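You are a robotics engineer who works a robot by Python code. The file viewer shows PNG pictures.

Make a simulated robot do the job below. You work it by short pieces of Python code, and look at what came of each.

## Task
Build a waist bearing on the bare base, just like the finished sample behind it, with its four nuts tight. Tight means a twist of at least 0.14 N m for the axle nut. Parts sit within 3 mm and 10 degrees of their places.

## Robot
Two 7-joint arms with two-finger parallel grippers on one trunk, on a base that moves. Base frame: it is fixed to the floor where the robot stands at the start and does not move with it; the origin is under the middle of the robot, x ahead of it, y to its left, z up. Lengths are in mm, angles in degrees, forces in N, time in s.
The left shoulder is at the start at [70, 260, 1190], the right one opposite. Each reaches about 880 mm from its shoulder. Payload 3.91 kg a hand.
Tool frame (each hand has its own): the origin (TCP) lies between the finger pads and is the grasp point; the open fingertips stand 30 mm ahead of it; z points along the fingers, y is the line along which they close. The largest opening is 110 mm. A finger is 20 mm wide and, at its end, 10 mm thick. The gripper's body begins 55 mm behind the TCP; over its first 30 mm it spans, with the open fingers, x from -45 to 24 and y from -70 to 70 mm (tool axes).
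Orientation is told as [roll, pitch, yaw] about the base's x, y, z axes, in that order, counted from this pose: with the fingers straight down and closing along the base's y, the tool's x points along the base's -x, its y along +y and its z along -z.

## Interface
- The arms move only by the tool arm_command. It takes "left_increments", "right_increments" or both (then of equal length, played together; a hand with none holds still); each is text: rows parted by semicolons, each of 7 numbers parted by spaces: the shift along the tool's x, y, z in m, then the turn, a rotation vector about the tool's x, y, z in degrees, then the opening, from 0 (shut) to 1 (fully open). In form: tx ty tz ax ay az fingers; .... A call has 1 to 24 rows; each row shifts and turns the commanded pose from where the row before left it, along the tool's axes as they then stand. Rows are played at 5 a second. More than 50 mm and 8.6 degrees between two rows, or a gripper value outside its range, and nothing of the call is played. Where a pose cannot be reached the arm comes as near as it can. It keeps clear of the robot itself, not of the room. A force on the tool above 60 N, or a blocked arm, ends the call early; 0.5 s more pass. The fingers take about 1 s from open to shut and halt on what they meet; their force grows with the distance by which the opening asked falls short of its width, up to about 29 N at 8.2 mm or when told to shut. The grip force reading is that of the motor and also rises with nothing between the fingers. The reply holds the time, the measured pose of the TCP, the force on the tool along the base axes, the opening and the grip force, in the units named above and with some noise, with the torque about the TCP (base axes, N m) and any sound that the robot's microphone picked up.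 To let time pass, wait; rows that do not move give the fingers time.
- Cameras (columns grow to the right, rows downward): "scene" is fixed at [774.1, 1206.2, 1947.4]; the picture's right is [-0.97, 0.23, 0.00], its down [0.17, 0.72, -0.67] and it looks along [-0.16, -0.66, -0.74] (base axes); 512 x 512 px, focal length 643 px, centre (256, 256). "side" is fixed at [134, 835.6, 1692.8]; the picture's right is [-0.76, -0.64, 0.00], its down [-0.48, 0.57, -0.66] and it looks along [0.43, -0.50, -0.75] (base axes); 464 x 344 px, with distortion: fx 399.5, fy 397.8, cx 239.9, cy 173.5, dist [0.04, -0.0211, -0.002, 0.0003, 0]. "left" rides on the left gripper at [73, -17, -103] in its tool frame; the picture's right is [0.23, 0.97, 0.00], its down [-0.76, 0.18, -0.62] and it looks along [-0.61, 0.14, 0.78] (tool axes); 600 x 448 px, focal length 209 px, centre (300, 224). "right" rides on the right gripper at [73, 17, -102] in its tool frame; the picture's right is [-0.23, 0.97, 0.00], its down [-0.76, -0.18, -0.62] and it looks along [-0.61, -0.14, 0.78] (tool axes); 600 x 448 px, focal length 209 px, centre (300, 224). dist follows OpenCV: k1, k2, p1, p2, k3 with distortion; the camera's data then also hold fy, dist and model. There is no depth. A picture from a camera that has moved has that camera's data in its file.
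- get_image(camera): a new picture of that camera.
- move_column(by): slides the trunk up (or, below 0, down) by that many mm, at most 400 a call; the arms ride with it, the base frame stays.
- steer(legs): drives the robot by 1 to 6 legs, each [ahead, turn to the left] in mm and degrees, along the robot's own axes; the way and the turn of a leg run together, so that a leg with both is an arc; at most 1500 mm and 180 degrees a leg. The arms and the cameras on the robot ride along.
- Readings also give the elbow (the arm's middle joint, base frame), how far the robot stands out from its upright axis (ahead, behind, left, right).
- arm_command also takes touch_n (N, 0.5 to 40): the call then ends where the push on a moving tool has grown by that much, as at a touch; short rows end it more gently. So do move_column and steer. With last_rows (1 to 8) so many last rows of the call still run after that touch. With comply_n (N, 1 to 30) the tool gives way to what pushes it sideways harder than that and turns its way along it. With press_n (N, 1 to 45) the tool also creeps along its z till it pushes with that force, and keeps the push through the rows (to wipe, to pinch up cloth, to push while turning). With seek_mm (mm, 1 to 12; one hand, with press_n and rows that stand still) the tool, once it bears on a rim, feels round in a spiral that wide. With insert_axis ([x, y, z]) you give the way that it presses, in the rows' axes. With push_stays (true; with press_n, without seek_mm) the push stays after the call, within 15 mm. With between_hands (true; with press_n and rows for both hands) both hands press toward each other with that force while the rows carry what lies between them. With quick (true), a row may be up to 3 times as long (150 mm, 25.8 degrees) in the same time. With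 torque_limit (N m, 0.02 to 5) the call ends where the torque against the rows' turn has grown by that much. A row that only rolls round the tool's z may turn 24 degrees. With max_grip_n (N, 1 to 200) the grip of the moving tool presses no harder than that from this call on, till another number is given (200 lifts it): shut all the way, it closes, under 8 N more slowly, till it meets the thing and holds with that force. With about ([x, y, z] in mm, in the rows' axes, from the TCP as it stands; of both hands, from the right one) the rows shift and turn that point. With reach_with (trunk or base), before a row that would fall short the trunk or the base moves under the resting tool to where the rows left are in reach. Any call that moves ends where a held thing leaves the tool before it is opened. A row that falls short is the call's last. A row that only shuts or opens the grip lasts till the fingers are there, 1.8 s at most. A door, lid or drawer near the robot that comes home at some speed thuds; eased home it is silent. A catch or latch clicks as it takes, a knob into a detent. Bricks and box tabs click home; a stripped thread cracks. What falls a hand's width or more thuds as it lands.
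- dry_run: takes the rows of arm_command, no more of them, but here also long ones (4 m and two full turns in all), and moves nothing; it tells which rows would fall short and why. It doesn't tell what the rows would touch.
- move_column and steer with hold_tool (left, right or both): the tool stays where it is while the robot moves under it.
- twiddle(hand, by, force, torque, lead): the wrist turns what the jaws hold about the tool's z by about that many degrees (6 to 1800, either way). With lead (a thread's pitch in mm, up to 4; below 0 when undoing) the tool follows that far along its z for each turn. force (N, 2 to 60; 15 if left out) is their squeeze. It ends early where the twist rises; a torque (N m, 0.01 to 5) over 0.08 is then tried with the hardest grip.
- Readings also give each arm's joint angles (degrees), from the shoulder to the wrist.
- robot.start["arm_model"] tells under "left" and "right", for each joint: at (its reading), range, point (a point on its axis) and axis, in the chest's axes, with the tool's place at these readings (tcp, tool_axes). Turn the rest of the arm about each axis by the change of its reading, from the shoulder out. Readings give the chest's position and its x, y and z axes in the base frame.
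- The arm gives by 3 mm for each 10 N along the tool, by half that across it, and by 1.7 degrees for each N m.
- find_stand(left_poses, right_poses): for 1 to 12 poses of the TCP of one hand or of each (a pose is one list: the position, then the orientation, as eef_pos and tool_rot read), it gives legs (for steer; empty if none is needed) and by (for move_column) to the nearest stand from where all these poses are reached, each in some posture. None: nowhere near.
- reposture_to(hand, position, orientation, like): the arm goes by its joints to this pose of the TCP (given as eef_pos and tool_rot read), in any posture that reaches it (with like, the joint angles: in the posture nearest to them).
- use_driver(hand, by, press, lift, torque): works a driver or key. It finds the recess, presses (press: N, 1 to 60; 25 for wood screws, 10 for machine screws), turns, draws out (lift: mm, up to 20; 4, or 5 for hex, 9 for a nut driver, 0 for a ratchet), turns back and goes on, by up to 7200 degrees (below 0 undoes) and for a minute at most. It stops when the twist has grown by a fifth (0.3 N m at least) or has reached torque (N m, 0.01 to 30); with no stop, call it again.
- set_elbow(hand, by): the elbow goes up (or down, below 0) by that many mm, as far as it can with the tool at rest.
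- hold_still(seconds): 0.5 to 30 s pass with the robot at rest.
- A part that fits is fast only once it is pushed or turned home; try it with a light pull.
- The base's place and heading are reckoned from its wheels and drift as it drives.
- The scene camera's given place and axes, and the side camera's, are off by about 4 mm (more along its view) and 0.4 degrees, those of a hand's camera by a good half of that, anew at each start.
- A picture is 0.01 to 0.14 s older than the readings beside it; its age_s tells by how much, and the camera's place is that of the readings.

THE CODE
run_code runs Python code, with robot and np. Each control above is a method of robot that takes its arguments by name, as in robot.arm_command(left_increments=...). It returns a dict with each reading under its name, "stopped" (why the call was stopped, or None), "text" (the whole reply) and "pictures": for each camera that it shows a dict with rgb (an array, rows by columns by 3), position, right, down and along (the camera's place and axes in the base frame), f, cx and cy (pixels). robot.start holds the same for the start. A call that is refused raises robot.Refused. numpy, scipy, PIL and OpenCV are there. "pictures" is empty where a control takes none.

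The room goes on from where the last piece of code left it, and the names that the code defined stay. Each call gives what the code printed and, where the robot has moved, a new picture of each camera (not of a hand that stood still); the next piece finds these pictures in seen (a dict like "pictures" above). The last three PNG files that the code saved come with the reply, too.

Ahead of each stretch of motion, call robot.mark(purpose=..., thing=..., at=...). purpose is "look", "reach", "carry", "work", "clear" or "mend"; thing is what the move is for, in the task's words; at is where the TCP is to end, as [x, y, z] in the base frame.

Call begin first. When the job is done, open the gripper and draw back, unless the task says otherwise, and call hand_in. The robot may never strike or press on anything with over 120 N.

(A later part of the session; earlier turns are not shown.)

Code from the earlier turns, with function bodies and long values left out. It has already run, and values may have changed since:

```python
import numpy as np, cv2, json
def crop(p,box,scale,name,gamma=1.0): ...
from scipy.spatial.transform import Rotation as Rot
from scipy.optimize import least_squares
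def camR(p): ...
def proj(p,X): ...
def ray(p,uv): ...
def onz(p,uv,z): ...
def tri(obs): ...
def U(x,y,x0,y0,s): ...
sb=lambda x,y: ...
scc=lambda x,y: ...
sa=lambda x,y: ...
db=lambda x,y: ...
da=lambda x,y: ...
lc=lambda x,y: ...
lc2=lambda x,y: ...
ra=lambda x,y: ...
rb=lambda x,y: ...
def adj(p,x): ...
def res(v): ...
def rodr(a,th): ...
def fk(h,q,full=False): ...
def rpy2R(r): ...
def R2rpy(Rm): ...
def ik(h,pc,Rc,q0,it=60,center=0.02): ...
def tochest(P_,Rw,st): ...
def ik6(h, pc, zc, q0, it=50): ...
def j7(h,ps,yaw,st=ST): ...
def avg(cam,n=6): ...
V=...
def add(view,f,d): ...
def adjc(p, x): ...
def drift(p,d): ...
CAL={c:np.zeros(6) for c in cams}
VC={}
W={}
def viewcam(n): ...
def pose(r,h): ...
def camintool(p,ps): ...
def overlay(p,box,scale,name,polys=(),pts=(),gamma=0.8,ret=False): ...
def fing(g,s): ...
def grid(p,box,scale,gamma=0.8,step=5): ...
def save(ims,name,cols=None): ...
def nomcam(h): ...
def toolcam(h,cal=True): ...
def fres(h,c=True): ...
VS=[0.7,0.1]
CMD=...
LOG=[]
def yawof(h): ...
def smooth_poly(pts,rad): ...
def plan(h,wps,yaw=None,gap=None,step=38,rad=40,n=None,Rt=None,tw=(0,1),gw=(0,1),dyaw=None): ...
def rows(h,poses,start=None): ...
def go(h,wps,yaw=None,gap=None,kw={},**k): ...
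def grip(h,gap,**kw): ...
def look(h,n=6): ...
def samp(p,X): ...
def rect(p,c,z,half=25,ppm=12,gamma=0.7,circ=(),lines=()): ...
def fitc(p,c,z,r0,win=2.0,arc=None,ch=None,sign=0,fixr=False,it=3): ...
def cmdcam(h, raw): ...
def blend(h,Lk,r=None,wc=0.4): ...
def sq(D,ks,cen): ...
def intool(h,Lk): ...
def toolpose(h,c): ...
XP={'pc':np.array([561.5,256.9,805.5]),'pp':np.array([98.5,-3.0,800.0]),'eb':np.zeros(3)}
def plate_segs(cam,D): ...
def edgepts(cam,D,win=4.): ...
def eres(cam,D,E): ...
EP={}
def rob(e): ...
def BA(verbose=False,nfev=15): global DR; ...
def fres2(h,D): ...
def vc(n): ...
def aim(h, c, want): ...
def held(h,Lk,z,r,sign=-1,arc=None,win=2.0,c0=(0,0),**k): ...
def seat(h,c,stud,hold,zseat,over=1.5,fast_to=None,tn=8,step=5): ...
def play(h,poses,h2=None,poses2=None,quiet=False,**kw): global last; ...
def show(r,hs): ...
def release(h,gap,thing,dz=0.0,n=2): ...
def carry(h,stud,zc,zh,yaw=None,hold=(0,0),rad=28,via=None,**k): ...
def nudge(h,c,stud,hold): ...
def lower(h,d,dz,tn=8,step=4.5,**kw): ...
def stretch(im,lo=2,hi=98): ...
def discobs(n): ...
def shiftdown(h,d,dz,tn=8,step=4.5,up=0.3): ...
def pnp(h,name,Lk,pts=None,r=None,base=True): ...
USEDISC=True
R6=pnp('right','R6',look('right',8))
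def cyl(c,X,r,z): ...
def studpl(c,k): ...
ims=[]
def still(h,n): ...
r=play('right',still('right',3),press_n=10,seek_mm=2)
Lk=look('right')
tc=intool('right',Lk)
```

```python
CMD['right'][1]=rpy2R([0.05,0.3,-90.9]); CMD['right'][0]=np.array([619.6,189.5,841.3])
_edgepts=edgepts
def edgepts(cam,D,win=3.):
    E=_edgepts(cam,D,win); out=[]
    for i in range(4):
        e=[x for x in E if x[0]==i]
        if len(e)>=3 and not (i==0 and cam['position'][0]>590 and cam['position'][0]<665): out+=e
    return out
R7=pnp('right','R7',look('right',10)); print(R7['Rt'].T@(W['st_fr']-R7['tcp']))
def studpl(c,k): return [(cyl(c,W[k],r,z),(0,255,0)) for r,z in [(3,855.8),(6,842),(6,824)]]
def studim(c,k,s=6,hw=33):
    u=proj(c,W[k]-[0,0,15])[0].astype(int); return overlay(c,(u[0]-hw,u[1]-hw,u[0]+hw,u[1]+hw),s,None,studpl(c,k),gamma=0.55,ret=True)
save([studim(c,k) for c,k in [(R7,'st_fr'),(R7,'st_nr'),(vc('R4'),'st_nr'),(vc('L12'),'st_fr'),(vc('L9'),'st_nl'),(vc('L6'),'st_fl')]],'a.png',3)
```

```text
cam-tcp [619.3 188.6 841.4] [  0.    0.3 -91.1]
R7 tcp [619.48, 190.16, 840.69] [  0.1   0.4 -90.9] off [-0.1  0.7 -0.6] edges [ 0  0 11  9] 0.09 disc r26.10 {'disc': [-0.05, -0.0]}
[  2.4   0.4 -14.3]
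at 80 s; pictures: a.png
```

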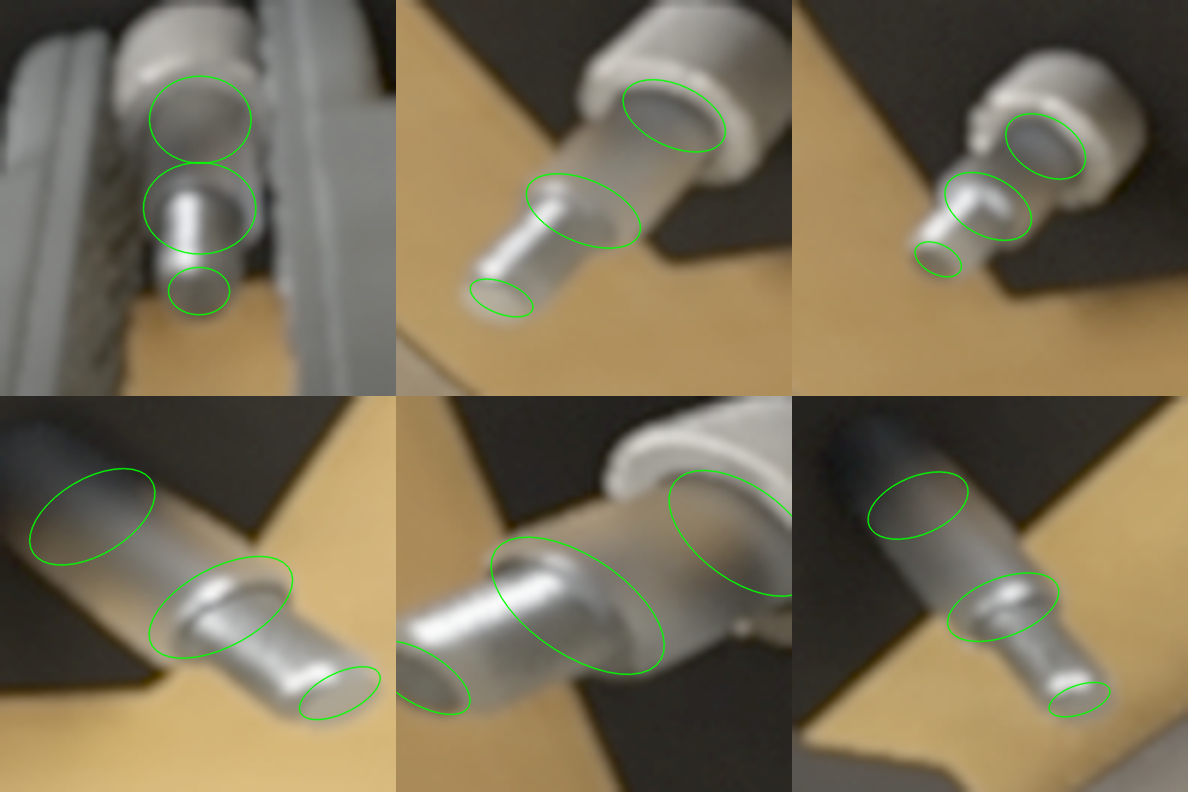

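```python
p=release('right',36,'spacer',dz=1.5)
L13=pnp('left','L13',look('left'),base=False)
X2,rr,e=fitc(L13,W['lo1'],806,20,2.5,arc=[(20,200)]); X,_,_=fitc(L13,W['lo1'],823,6.2,2,sign=1); X=(X+X2)/2; print(X)
tl=aim('left',L13,[X[0],X[1],842.8])
robot.mark(purpose='reach',thing='roller',at=tl.tolist())
pr=plan('right',[[p[0],p[1],920],[449,-132,915],[449,-132,874]],yaw=-90,gap=42,rad=28)
pl=plan('left',[tl+[0,0,14],tl],n=5); pl=pl+[(tl,pl[-1][1],0)]
play('left',pl,'right',pr)
G5=pnp('left','G5',look('left'),base=False); R8=pnp('right','R8',look('right'),base=False)
zt=G5['tcp'][2]-823
X1,im1=held('left',G5,zt,6.2,sign=1); X2,im2=held('left',G5,zt+17,20,sign=0,arc=[(-35,35)],fixr=True); X3,im3=held('left',G5,zt,13,sign=0,arc=[(140,220)],fixr=True)
save([im1,im2,im3],'a.png')
save([rect(R8,W['lo2'],z,28,10,0.6) for z in (806,823)],'b.png')
```

```text
cam-tcp [723.7 657.9 871.1] [  0.1   0.1 -89.8]
L13 tcp [723.06, 657.79, 871.57] [  0.    0.1 -89.9] off [ 0.6  0.3 -0.4] edges [0 0 0 0] 0.00  {}
[723.7 656.8 814.5]
left t 84.5 pos [724.9, 656.4, 841.9] rot [-0.1, 0.1, -89.8] cmd [723.1 656.5 843.2] F [0.0, -0.2, -0.5] T [0.03, -0.01, -0.02] gap 25.0 29.2 q [96, 42, -124, 69, -63, 15, 34]
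right t 84.5 pos [453.9, -136.1, 871.9] rot [-0.1, -0.1, -89.5] cmd [ 449. -132.  874.] F [-0.6, 0.6, -0.1] T [-0.03, 0.0, -0.02] gap 41.6 0.0 q [101, 56, -119, 130, -71, -8, -114]
cam-tcp [724.6 658.2 841.3] [ -0.1   0.1 -89.9]
G5 tcp [724.1, 656.98, 842.24] [ -0.1   0.1 -89.9] off [ 1.   0.5 -1. ] edges [0 0 0 0] 0.00  {}
cam-tcp [ 453.5 -136.7  872.4] [ -0.1  -0.  -89.5]
R8 tcp [451.82, -134.65, 872.89] [ -0.1  -0.  -89.7] off [ 2.8 -2.6 -1.1] edges [0 0 0 0] 0.00  {}
in hand [-0.95, 0.59, 19.24] 6.71 0.12
in hand [-0.46, 0.44, 36.24] 20 0.04
in hand [-0.81, 0.41, 19.24] 13 0.12
at 85 s; pictures: scene, right, left, side, a.png, b.png
```

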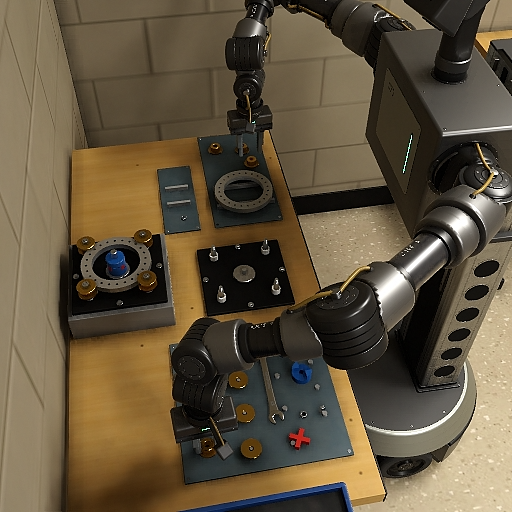

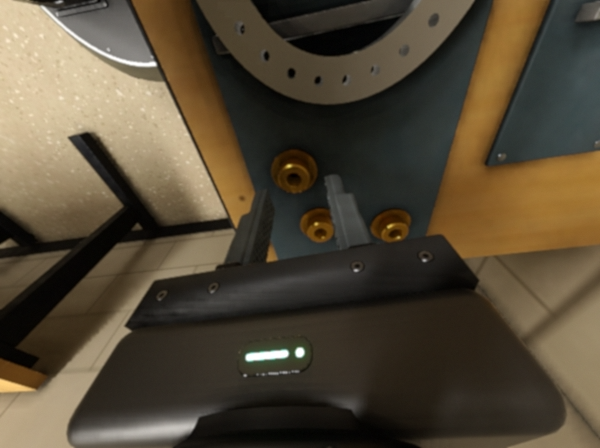

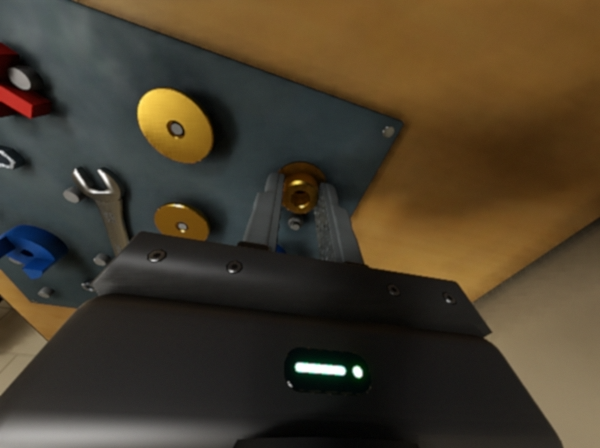

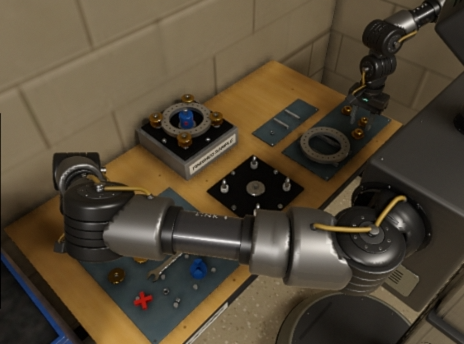

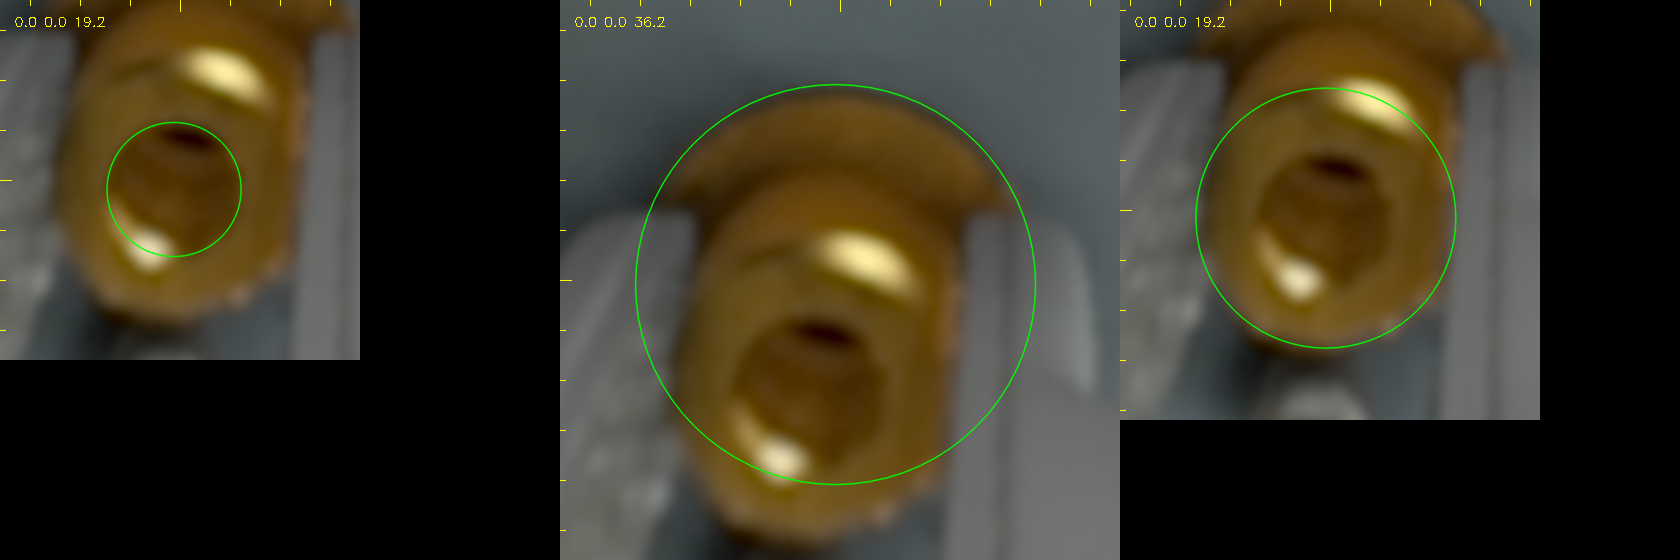

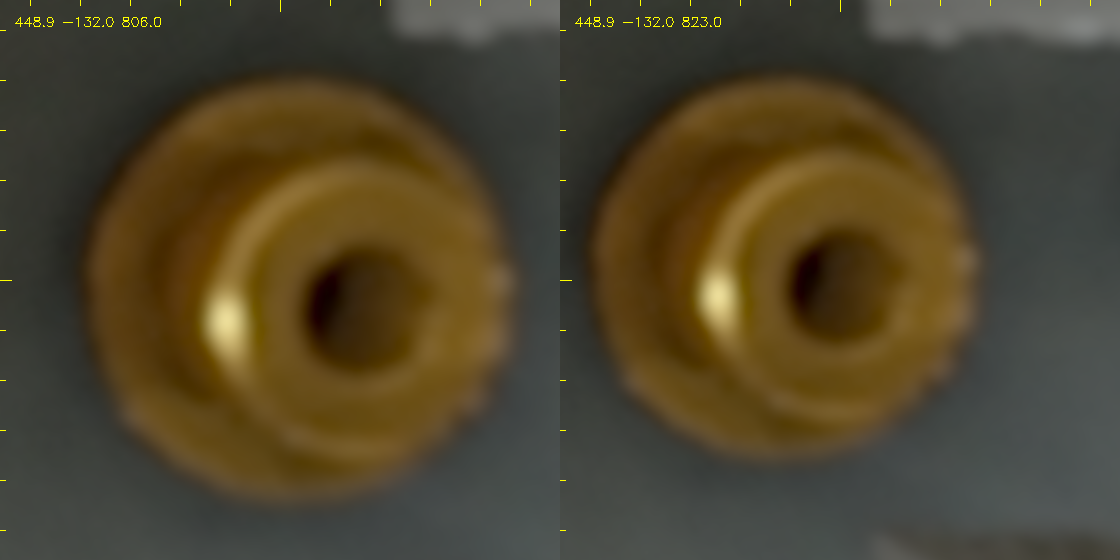

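```python
def resync(h,Lk,r=None,rot=True):
    r=r or last; CMD[h][0]=(Lk['tcp']+np.array(r[h+'_eef_pos']))/2
    if rot: CMD[h][1]=Rot.from_matrix([Lk['Rt'],rpy2R(r[h+'_tool_rot'])]).mean().as_matrix()
Lk=look('right'); resync('right',Lk); CMD['right'][0][2]+=0.5
R8=pnp('right','R8',Lk,base=False)
def findroller(c,k):
    X,rr,e=fitc(c,W[k],823,6.2,3,sign=1); X,rr,e=fitc(c,X,823,6.2,1.5,sign=1)
    d=c['position']-X; a=np.degrees(np.arctan2(d[1],d[0]))
    X2,r2,e2=fitc(c,X,806,20,2,ch=[-1,0,1.],arc=[(a-80,a+80)]); print(k,X,round(rr,2),round(e,2),X2,round(r2,2),round(e2,2)); return X
X=findroller(R8,'lo2')
tr=aim('right',R8,[X[0],X[1],842.8])
holdL=[-0.8,0.3]
robot.mark(purpose='carry',thing='roller',at=[626.6,316.7,861])
pl=carry('left',W['st_fl'],940,896,hold=holdL)
pr=plan('right',[tr+[0,0,14],tr],yaw=-90,n=5); pr=pr+[(tr,pr[-1][1],0)]
play('left',pl,'right',pr)
L14=pnp('left','L14',look('left')); G6=pnp('right','G6',look('right'),base=False)
def heldroller(h,Lk,zt):
    X1,im1=held(h,Lk,zt,6.4,sign=1); X3,im3=held(h,Lk,zt,13,sign=0,ch=[-1,0,1.],arc=[(140,220)],fixr=True)
    X2,im2=held(h,Lk,zt+17.3,20,sign=0,ch=[-1,0,1.],arc=[(-45,45)],fixr=True); return [im1,im2,im3]
save(heldroller('left',L14,19.2)+heldroller('right',G6,G6['tcp'][2]-823),'a.png',3)
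d=nudge('left',L14,W['st_fl'],holdL)
```

```text
cam-tcp [ 453.5 -136.7  872.4] [ -0.1  -0.  -89.5]
R8 tcp [453.7, -136.42, 872.34] [ -0.1  -0.1 -89.5] off [-0.   0.  -0.3] edges [0 0 0 0] 0.00  {}
lo2 [ 450.1 -133.9  823. ] 5.83 0.15 [ 449.7 -135.4  806. ] 20.84 0.05
left t 87.8 pos [628.9, 317.1, 895.0] rot [-0.1, 0.1, -89.8] cmd [626.3 317.5 896. ] F [0.0, 0.1, -0.9] T [-0.01, 0.04, 0.0] gap 25.0 28.7 q [100, 14, -112, 97, -69, 7, 88]
right t 87.8 pos [448.7, -134.2, 842.7] rot [0.0, -0.2, -89.5] cmd [ 450.1 -133.9  843.1] F [1.2, -1.0, 0.2] T [-0.02, -0.01, 0.0] gap 25.1 28.7 q [97, 55, -121, 128, -68, -13, -115]
cam-tcp [627.5 317.8 894.2] [ -0.1   0.1 -89.9]
L14 tcp [627.94, 317.67, 894.82] [ -0.    0.1 -89.9] off [ 1.6  0.2 -1.2] edges [ 0 11 20  0] 0.04  {}
cam-tcp [ 448.  -133.9  843.1] [  0.1  -0.2 -89.6]
G6 tcp [449.05, -134.01, 842.97] [  0.   -0.1 -89.7] off [-1.1 -0.1 -0.1] edges [0 0 0 0] 0.00  {}
in hand [-0.76, 0.29, 19.2] 6.13 0.1
in hand [-0.8, -0.1, 19.2] 13 0.15
in hand [-1.12, 1.87, 36.5] 20 0.15
in hand [0.78, -0.2, 19.97] 5.99 0.11
in hand [1.11, 0.15, 19.97] 13 0.08
in hand [0.04, -0.87, 37.27] 20 0.05
miss [-1.64, -0.2]
at 88 s; pictures: scene, right, left, side, a.png
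```

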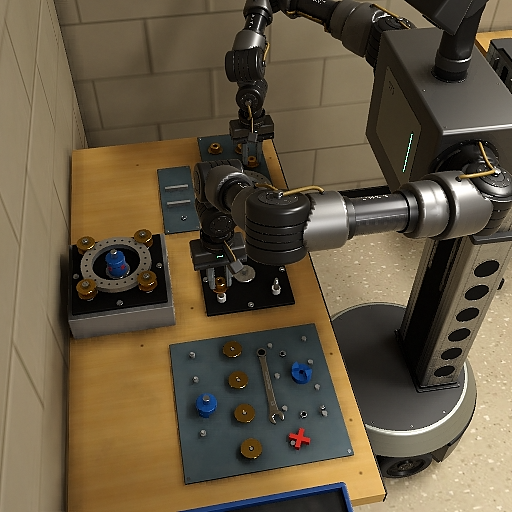

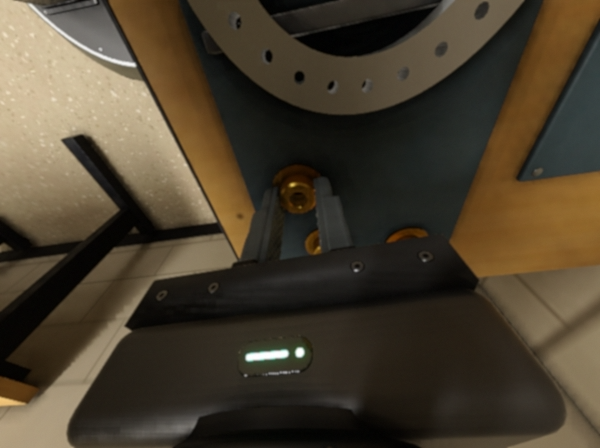

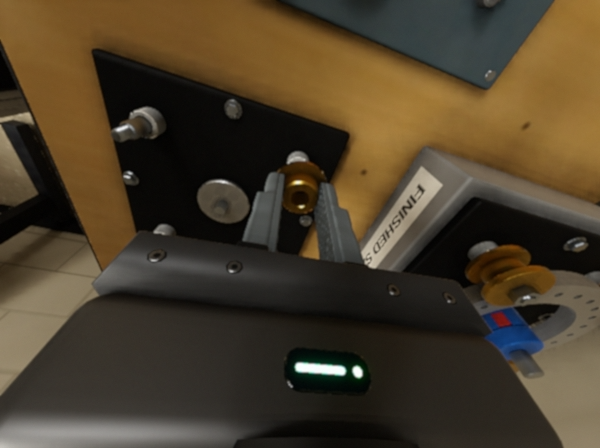

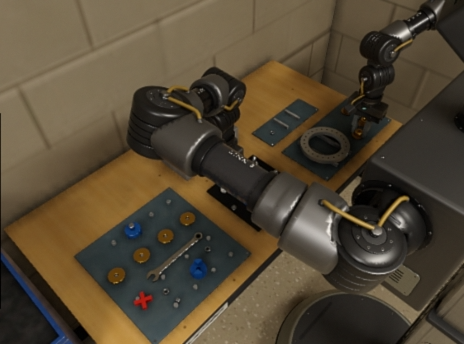

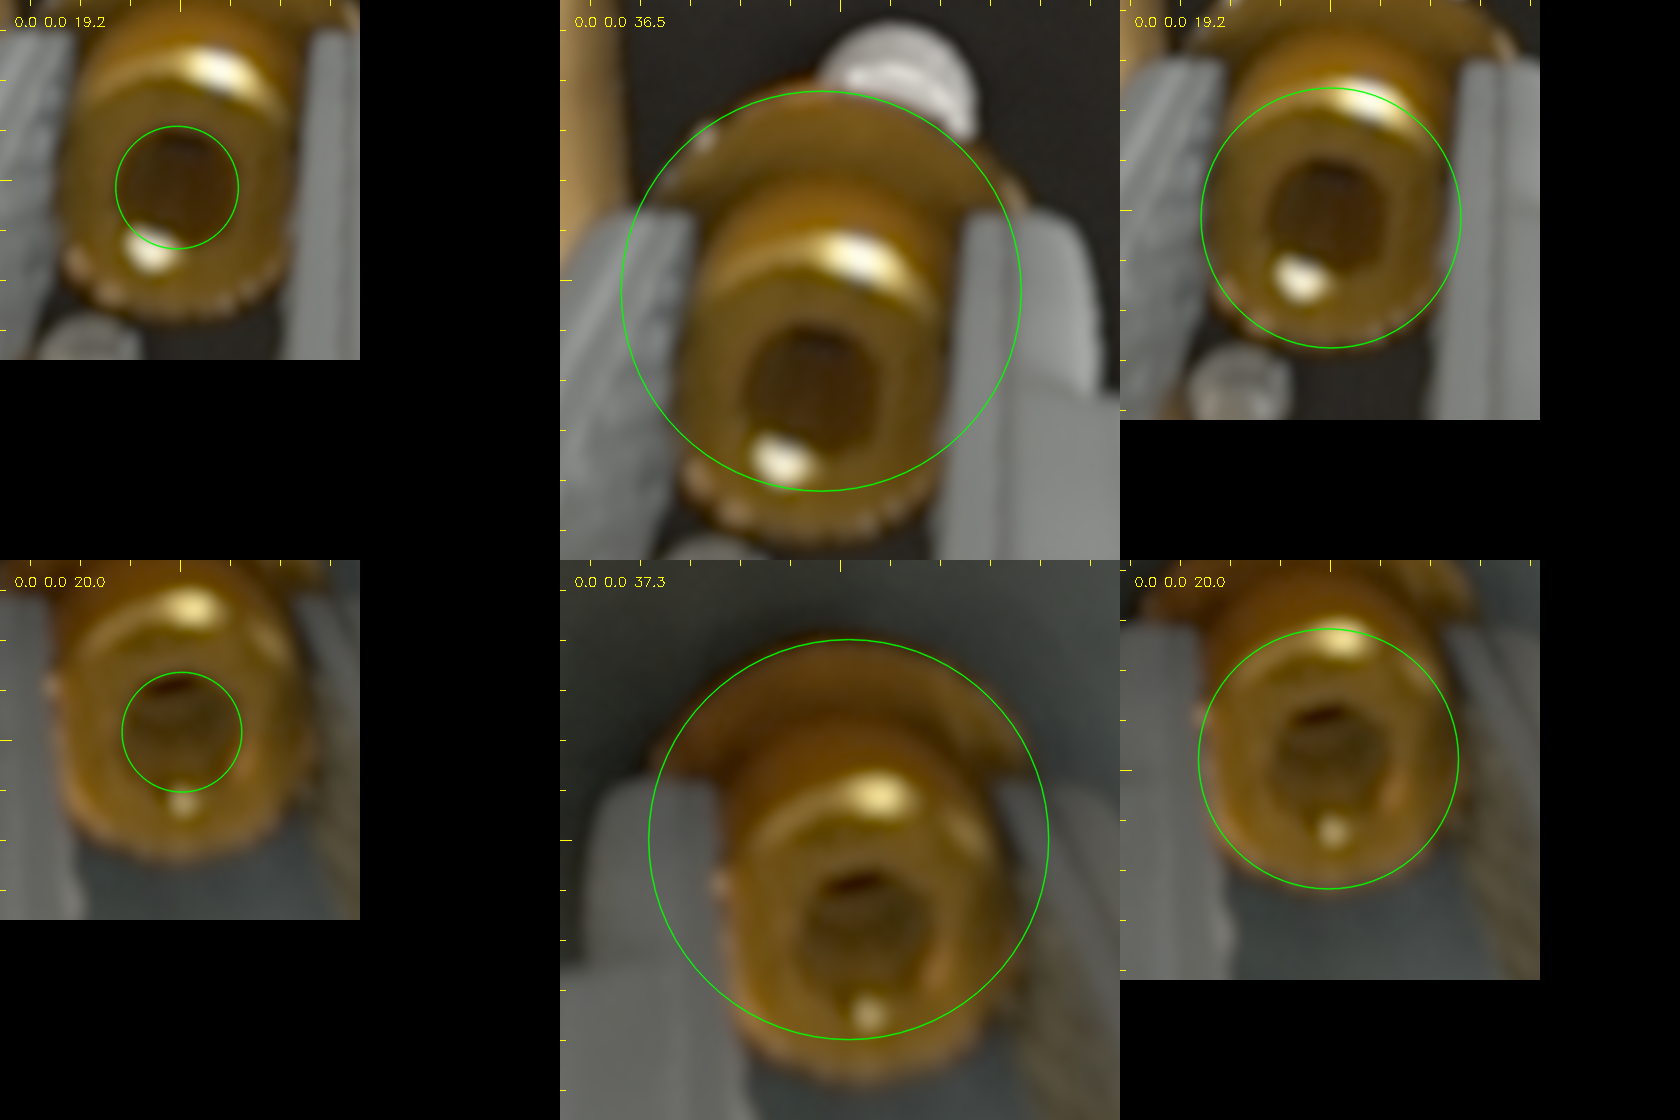

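```python
holdL=[-0.8,0.15]
p=CMD['left'][0]; t=p+[-1.0,-0.2,-(894.8-881)]
go('left',[t],step=6)
L15=pnp('left','L15',look('left',10)); d=nudge('left',L15,W['st_fl'],holdL)
tc=intool('left',L15); zt=L15['tcp'][2]-855.8
save([rect(tc,[0,0],19.2,12,20,0.5,circ=[(holdL,6.2)]),stretch(rect(tc,[0,0],zt,12,20,0.5,circ=[(holdL,3.3)]),2,60)],'a.png')
```

```text
left t 88.9 pos [628.3, 316.1, 880.9] rot [-0.1, 0.2, -89.8] cmd [625.3 317.3 882.2] F [0.8, -0.7, -1.9] T [0.0, 0.01, -0.01] gap 25.0 28.2 q [98, 13, -113, 96, -68, 6, 87]
cam-tcp [627.6 316.8 880.3] [ -0.1   0.  -89.9]
L15 tcp [627.75, 317.07, 880.66] [ -0.    0.1 -89.8] off [ 2.4 -0.2 -1.5] edges [ 0 13 19  0] 0.05  {}
miss [-1.3, 0.39]
at 89 s; pictures: scene, left, side, a.png
```

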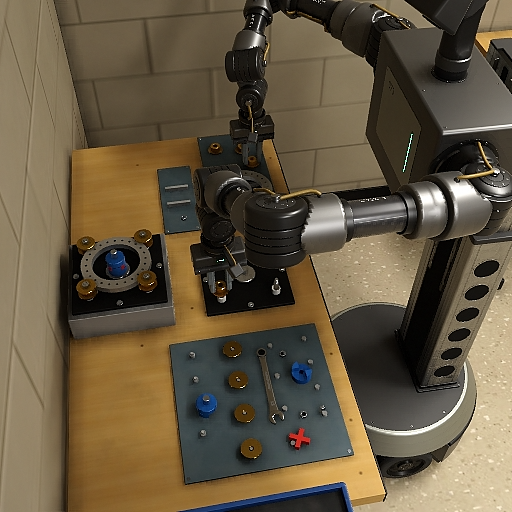

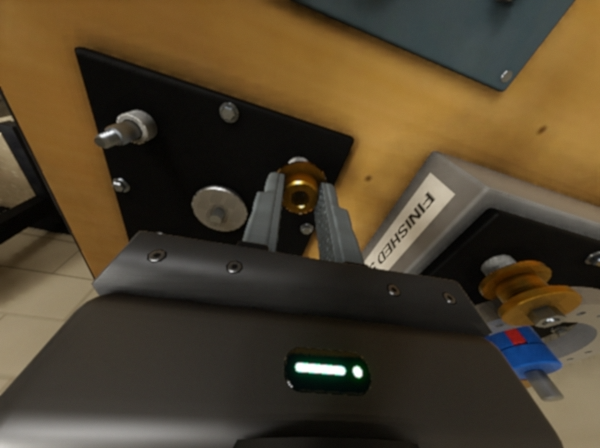

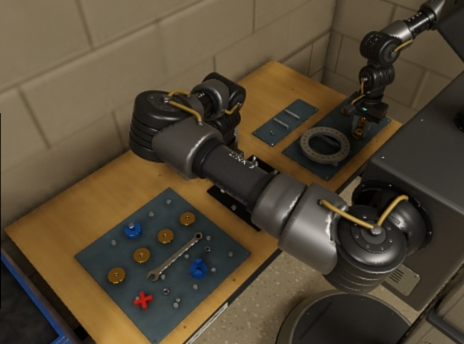

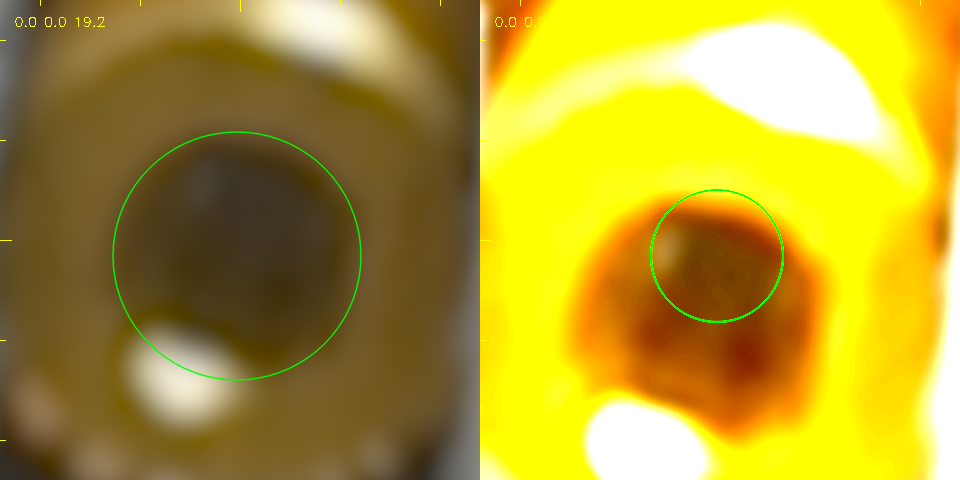

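```python
p,Rm,g=CMD['left']; t=p+d
play('left',[(t,Rm,g)]*3)
L16=pnp('left','L16',look('left',10)); d=nudge('left',L16,W['st_fl'],holdL)
print([ (np.array(l['chest position']),l['left_elbow']) for l in LOG[-4:]])
```

```text
left t 89.6 pos [627.6, 317.4, 879.4] rot [-0.1, 0.1, -89.8] cmd [624.  317.7 882.2] F [0.2, 0.1, -1.6] T [0.0, -0.01, 0.01] gap 25.0 29.2 q [98, 13, -113, 96, -68, 6, 87]
cam-tcp [626.7 317.5 878.8] [ -0.1   0.1 -89.7]
L16 tcp [626.31, 317.28, 879.56] [ -0.1   0.1 -89.8] off [ 2.3 -0.4 -2.6] edges [ 0 13 19  0] 0.07 disc r26.28 {'disc': [0.22, -0.48]}
miss [0.14, 0.18]
[(array([ 102.2,  247.7, 1187.1]), [509.8, 709.0, 1203.5]), (array([ 103.7,  248.3, 1190.6]), [570.0, 532.1, 1241.9]), (array([ 103.8,  248.5, 1190.5]), [570.6, 529.6, 1229.5]), (array([ 103.8,  248.5, 1190.5]), [570.8, 529.8, 1229.7])]
at 90 s; pictures: scene, side
```

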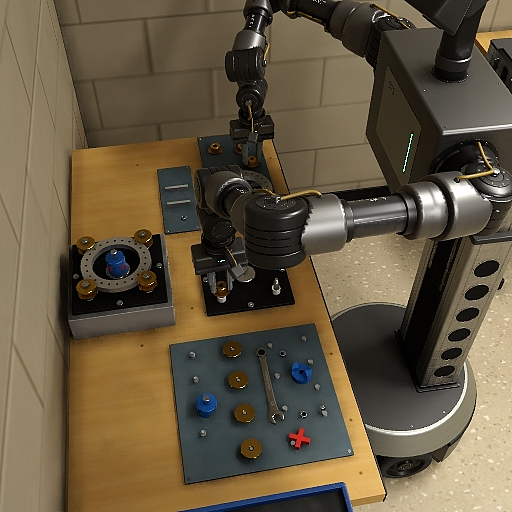

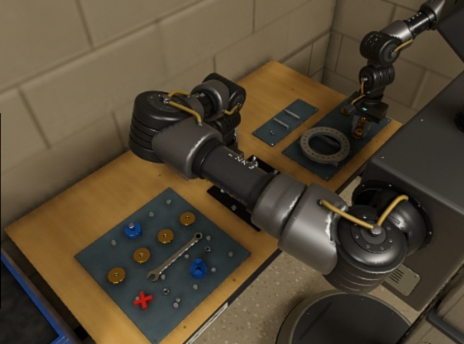

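```python
lower('left',np.zeros(3),880-861+1.2,tn=10,step=3.5)
L17=pnp('left','L17',look('left')); print(L17['Rt'].T@(W['st_fl']-L17['tcp']))
```

```text
left t 91.2 pos [628.4, 316.6, 861.1] rot [-0.2, -0.4, -89.9] cmd [624.  317.7 862. ] F [1.6, -3.6, 0.2] T [-0.08, -0.01, 0.03] gap 25.0 28.9 q [96, 13, -114, 95, -67, 4, 86]
cam-tcp [627.4 316.6 861. ] [ -0.   -0.2 -89.9]
L17 tcp [627.03, 316.14, 860.73] [ -0.   -0.2 -89.9] off [ 3.  -1.5 -1.3] edges [ 0 10 18  0] 0.07 disc r26.36 {'disc': [0.11, -0.14]}
[ 0.5 -0.4  5.8]
at 91 s; pictures: scene, left, side
```

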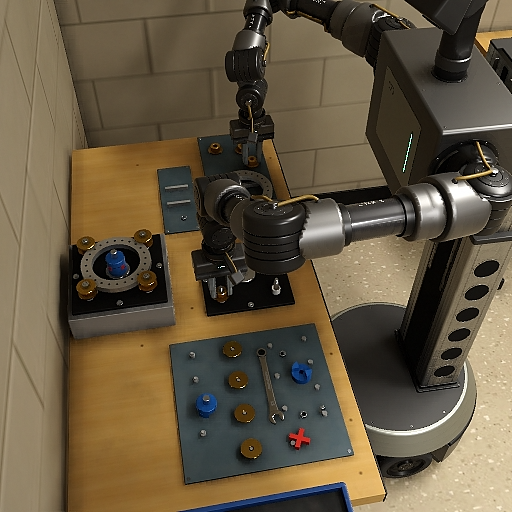

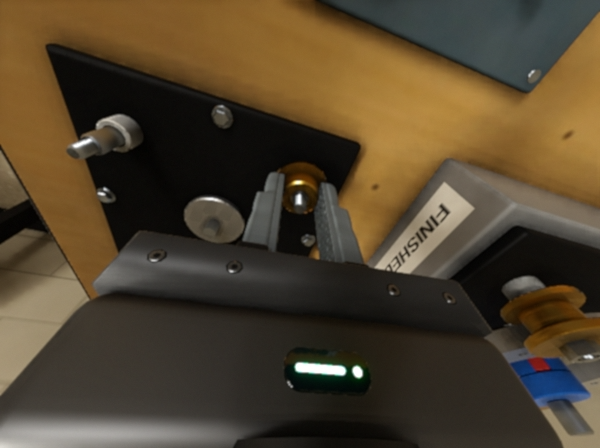

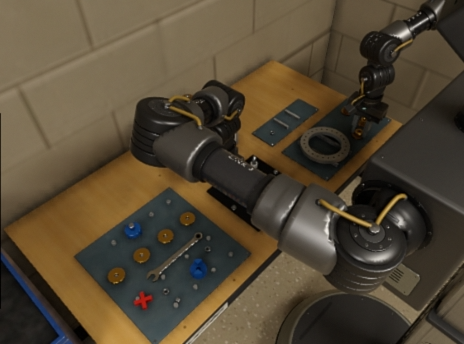

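```python
save(heldroller('left',L17,19.2),'a.png',3)
save([studim(L17,'st_fl',9),studim(L17,'st_nl',9,45)],'b.png')
print(fitc(L17,W['st_fl'],842,13,2,ch=[-1,0,1.],arc=[(230,310)],fixr=True),W['st_fl'])
```

```text
in hand [1.0, -0.19, 19.2] 5.54 0.15
in hand [-1.46, 0.64, 19.2] 13 0.1
in hand [-1.31, 0.87, 36.5] 20 0.07
(array([627.6, 314.9, 842. ]), 13, np.float64(0.0840449792621083)) [626.6 316.7 855. ]
at 91 s; pictures: a.png, b.png
```

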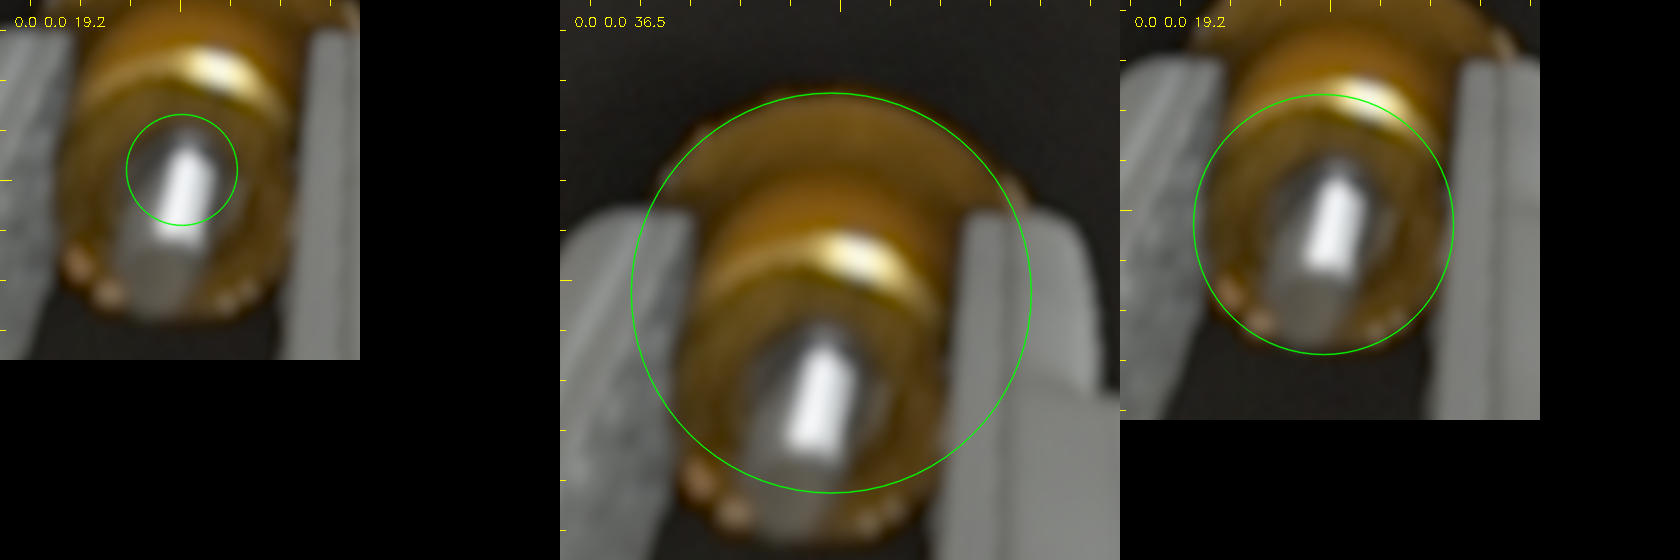

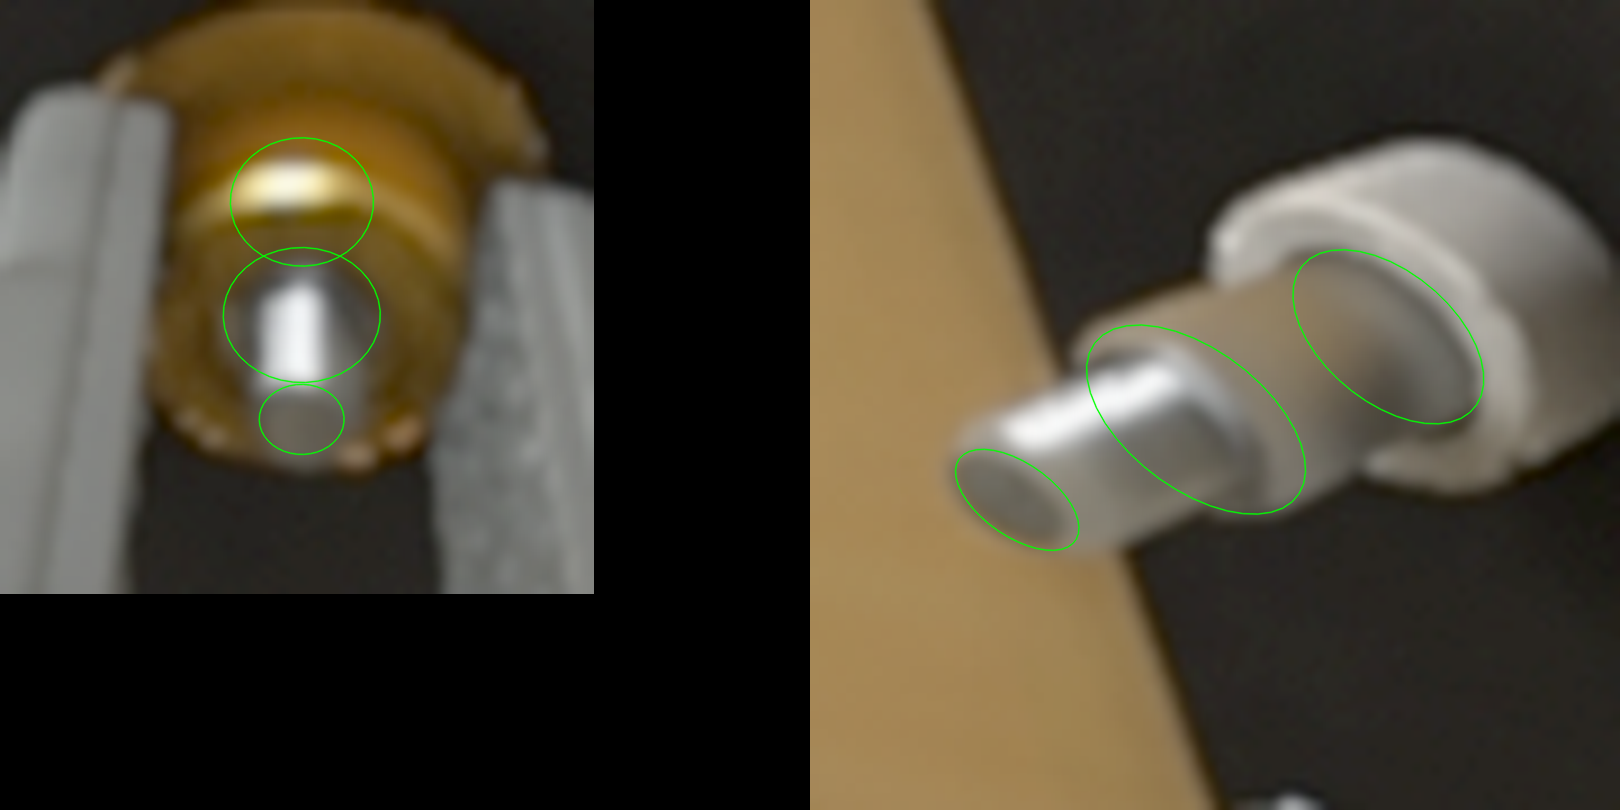

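```python
p=release('left',42,'roller',dz=-0.8)
holdR=[1.5,-0.15]
robot.mark(purpose='carry',thing='roller',at=[495.7,199.2,861])
print(W['hubA_hole'])
pl=plan('left',[[p[0],p[1],915],[508,546.6,915],[508,546.6,878]],yaw=-186,gap=54,rad=28,tw=(0.12,1))
pr=carry('right',W['st_nr'],942,896,yaw=-90,hold=holdR,n=len(pl)); print(len(pl))
play('left',pl,'right',pr)
USEDISC=False
R9=pnp('right','R9',look('right')); L18=pnp('left','L18',look('left'),base=False)
d=nudge('right',R9,W['st_nr'],holdR)
save(heldroller('right',R9,19.5),'a.png',3)
save([rect(L18,W['hubA_hole'],z,28,10,0.6) for z in (820,831)],'b.png')
save([studim(R9,'st_nr',7,45),studim(R9,'st_fr',7,45)],'c.png')
```

```text
[508.  547.4 821.3]
14
left t 95.9 pos [510.1, 547.0, 875.3] rot [0.0, -0.3, 174.2] cmd [508.  546.6 878. ] F [-0.1, -0.1, 0.9] T [0.03, 0.01, -0.02] gap 55.1 0.1 q [104, 51, -123, 132, -68, -8, -15]
right t 95.9 pos [495.2, 199.1, 893.0] rot [0.0, -0.2, -89.5] cmd [495.8 197.7 896. ] F [0.8, 0.1, -0.5] T [0.01, -0.04, 0.0] gap 25.1 28.8 q [101, -1, -110, 113, -68, 2, -73]
cam-tcp [496.1 199.8 893.3] [  0.1  -0.1 -89.5]
R9 tcp [495.26, 200.02, 893.67] [ -0.   -0.  -89.6] off [-0.6  2.4 -2.3] edges [12  0 16  6] 0.10  {}
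cam-tcp [509.8 547.1 875.5] [  0.   -0.2 174.2]
L18 tcp [509.16, 546.88, 876.44] [  0.   -0.2 174.1] off [ 1.2  0.3 -1.6] edges [0 0 0 0] 0.00  {}
miss [0.59, -2.36]
in hand [1.1, -0.32, 19.5] 5.88 0.18
in hand [-3.68, -1.55, 19.5] 13 0.1
in hand [0.09, -2.35, 36.8] 20 0.21
at 96 s; pictures: scene, right, left, side, a.png, b.png, c.png
```

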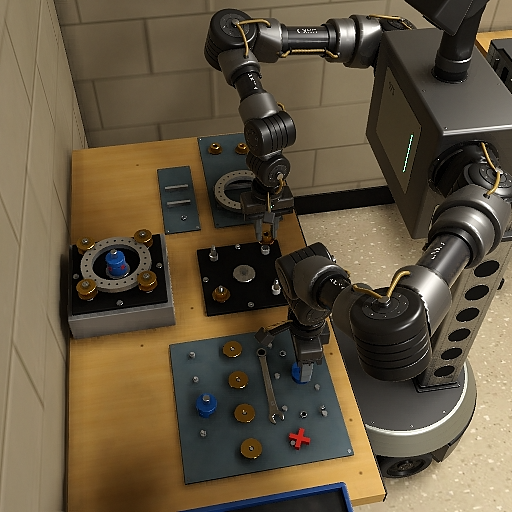

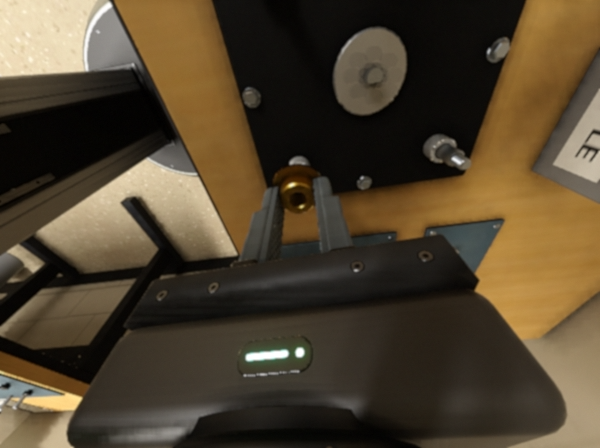

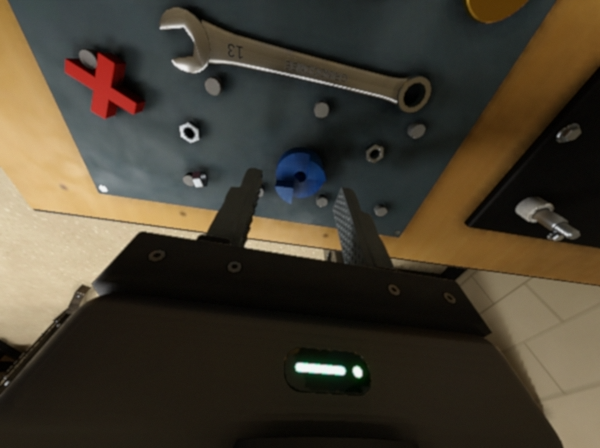

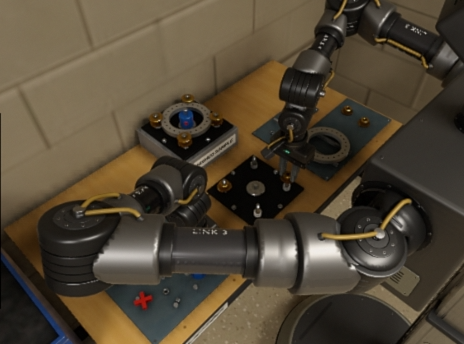

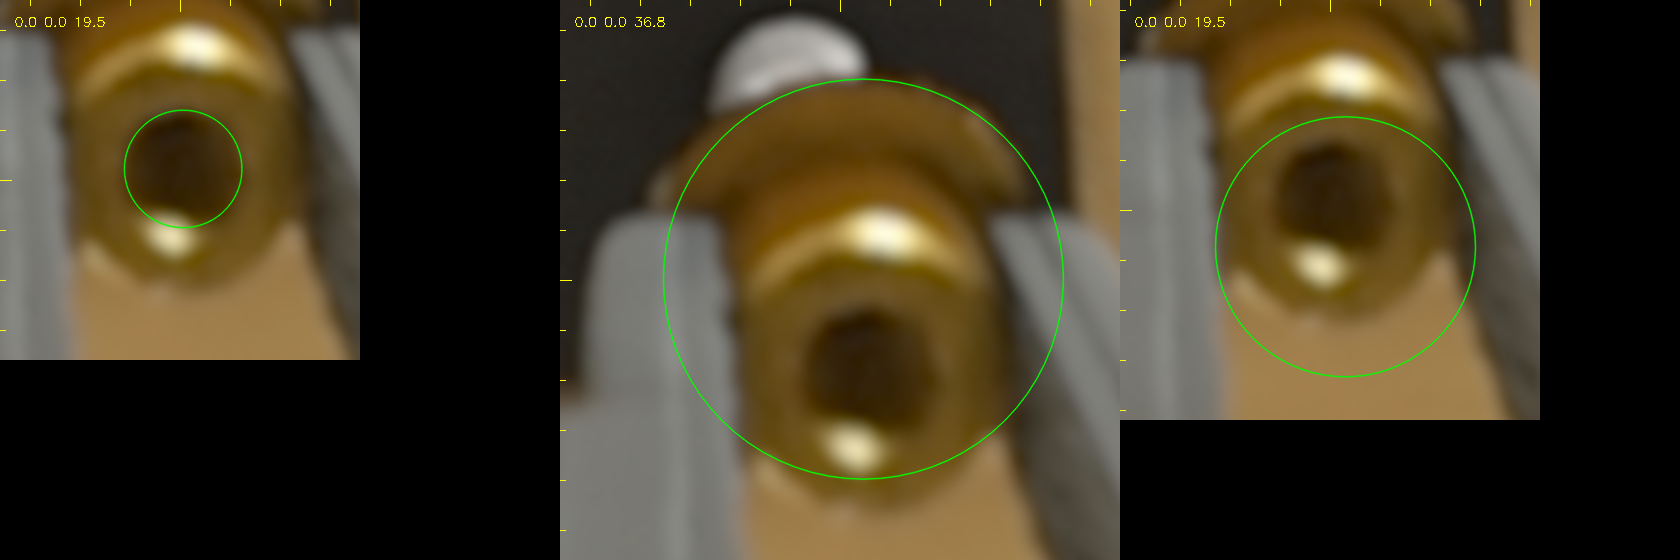

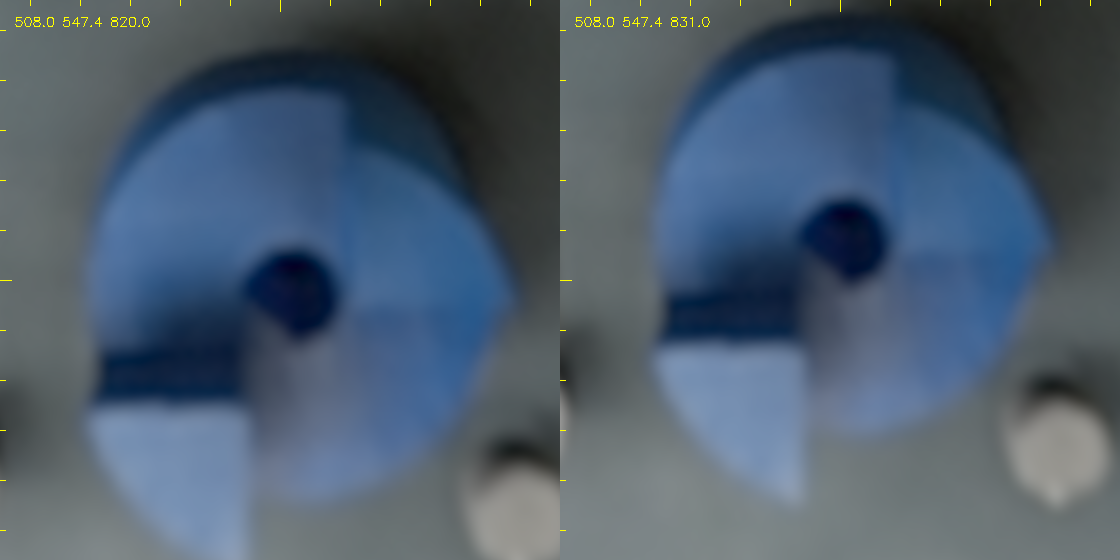

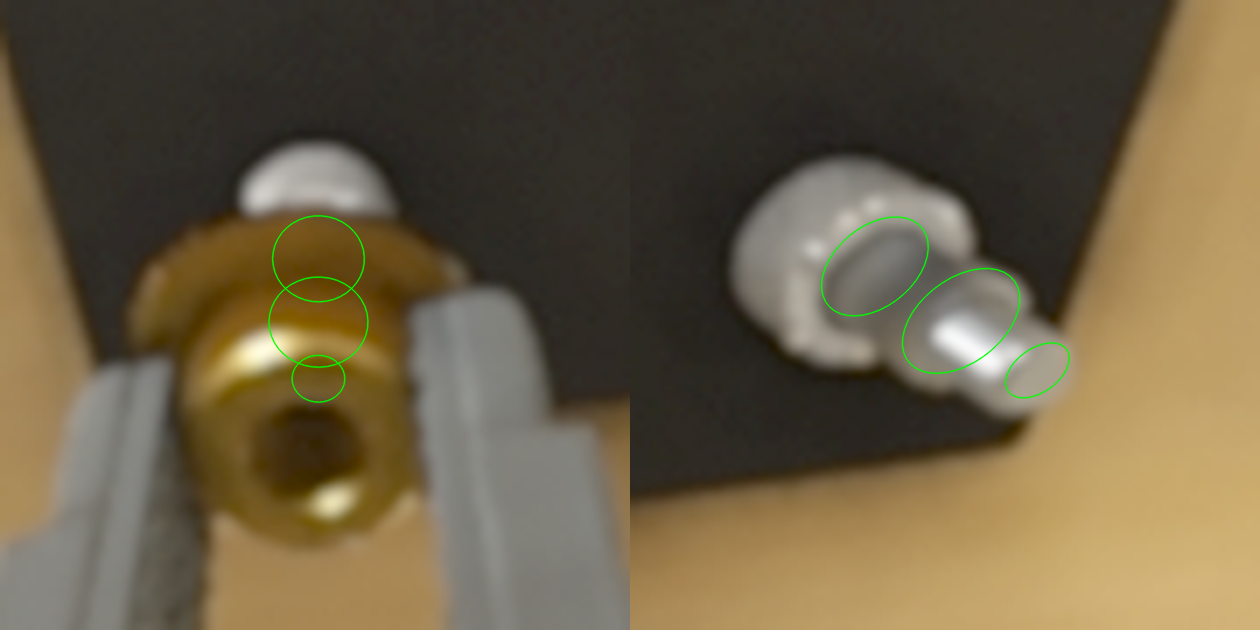

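```python
def pre(h,c,d,z):
    p,Rm,g=CMD[h]; dz=c['tcp'][2]-z; t=p+d
    return play(h,[(t+[0,0,0],Rm,g),(t-[0,0,dz*0.3],Rm,g),(t-[0,0,dz*0.7],Rm,g),(t-[0,0,dz],Rm,g),(t-[0,0,dz],Rm,g)])
holdR=[1.6,-0.2]; d=nudge('right',R9,W['st_nr'],holdR)
pre('right',R9,d,881)
R10=pnp('right','R10',look('right',10)); d=nudge('right',R10,W['st_nr'],holdR)
tc=intool('right',R10); zt=R10['tcp'][2]-855.8
save([rect(tc,[0,0],19.2,12,20,0.5,circ=[(holdR,6.2)]),stretch(rect(tc,[0,0],zt,12,20,0.5,circ=[(holdR,3.3)]),2,60)],'a.png')
```

```text
miss [0.64, -2.46]
right t 97.0 pos [493.4, 196.6, 880.8] rot [0.0, -0.3, -89.5] cmd [496.5 195.2 883.3] F [0.4, -0.3, -1.2] T [0.03, 0.01, 0.05] gap 25.1 29.0 q [99, 0, -111, 113, -67, 0, -73]
cam-tcp [494.4 196.9 881.8] [  0.1  -0.3 -89.6]
R10 tcp [493.73, 197.37, 881.59] [ -0.1  -0.1 -89.6] off [-2.8  2.2 -1.7] edges [11  0 16  7] 0.10  {}
miss [2.18, 0.18]
at 97 s; pictures: scene, right, side, a.png
```

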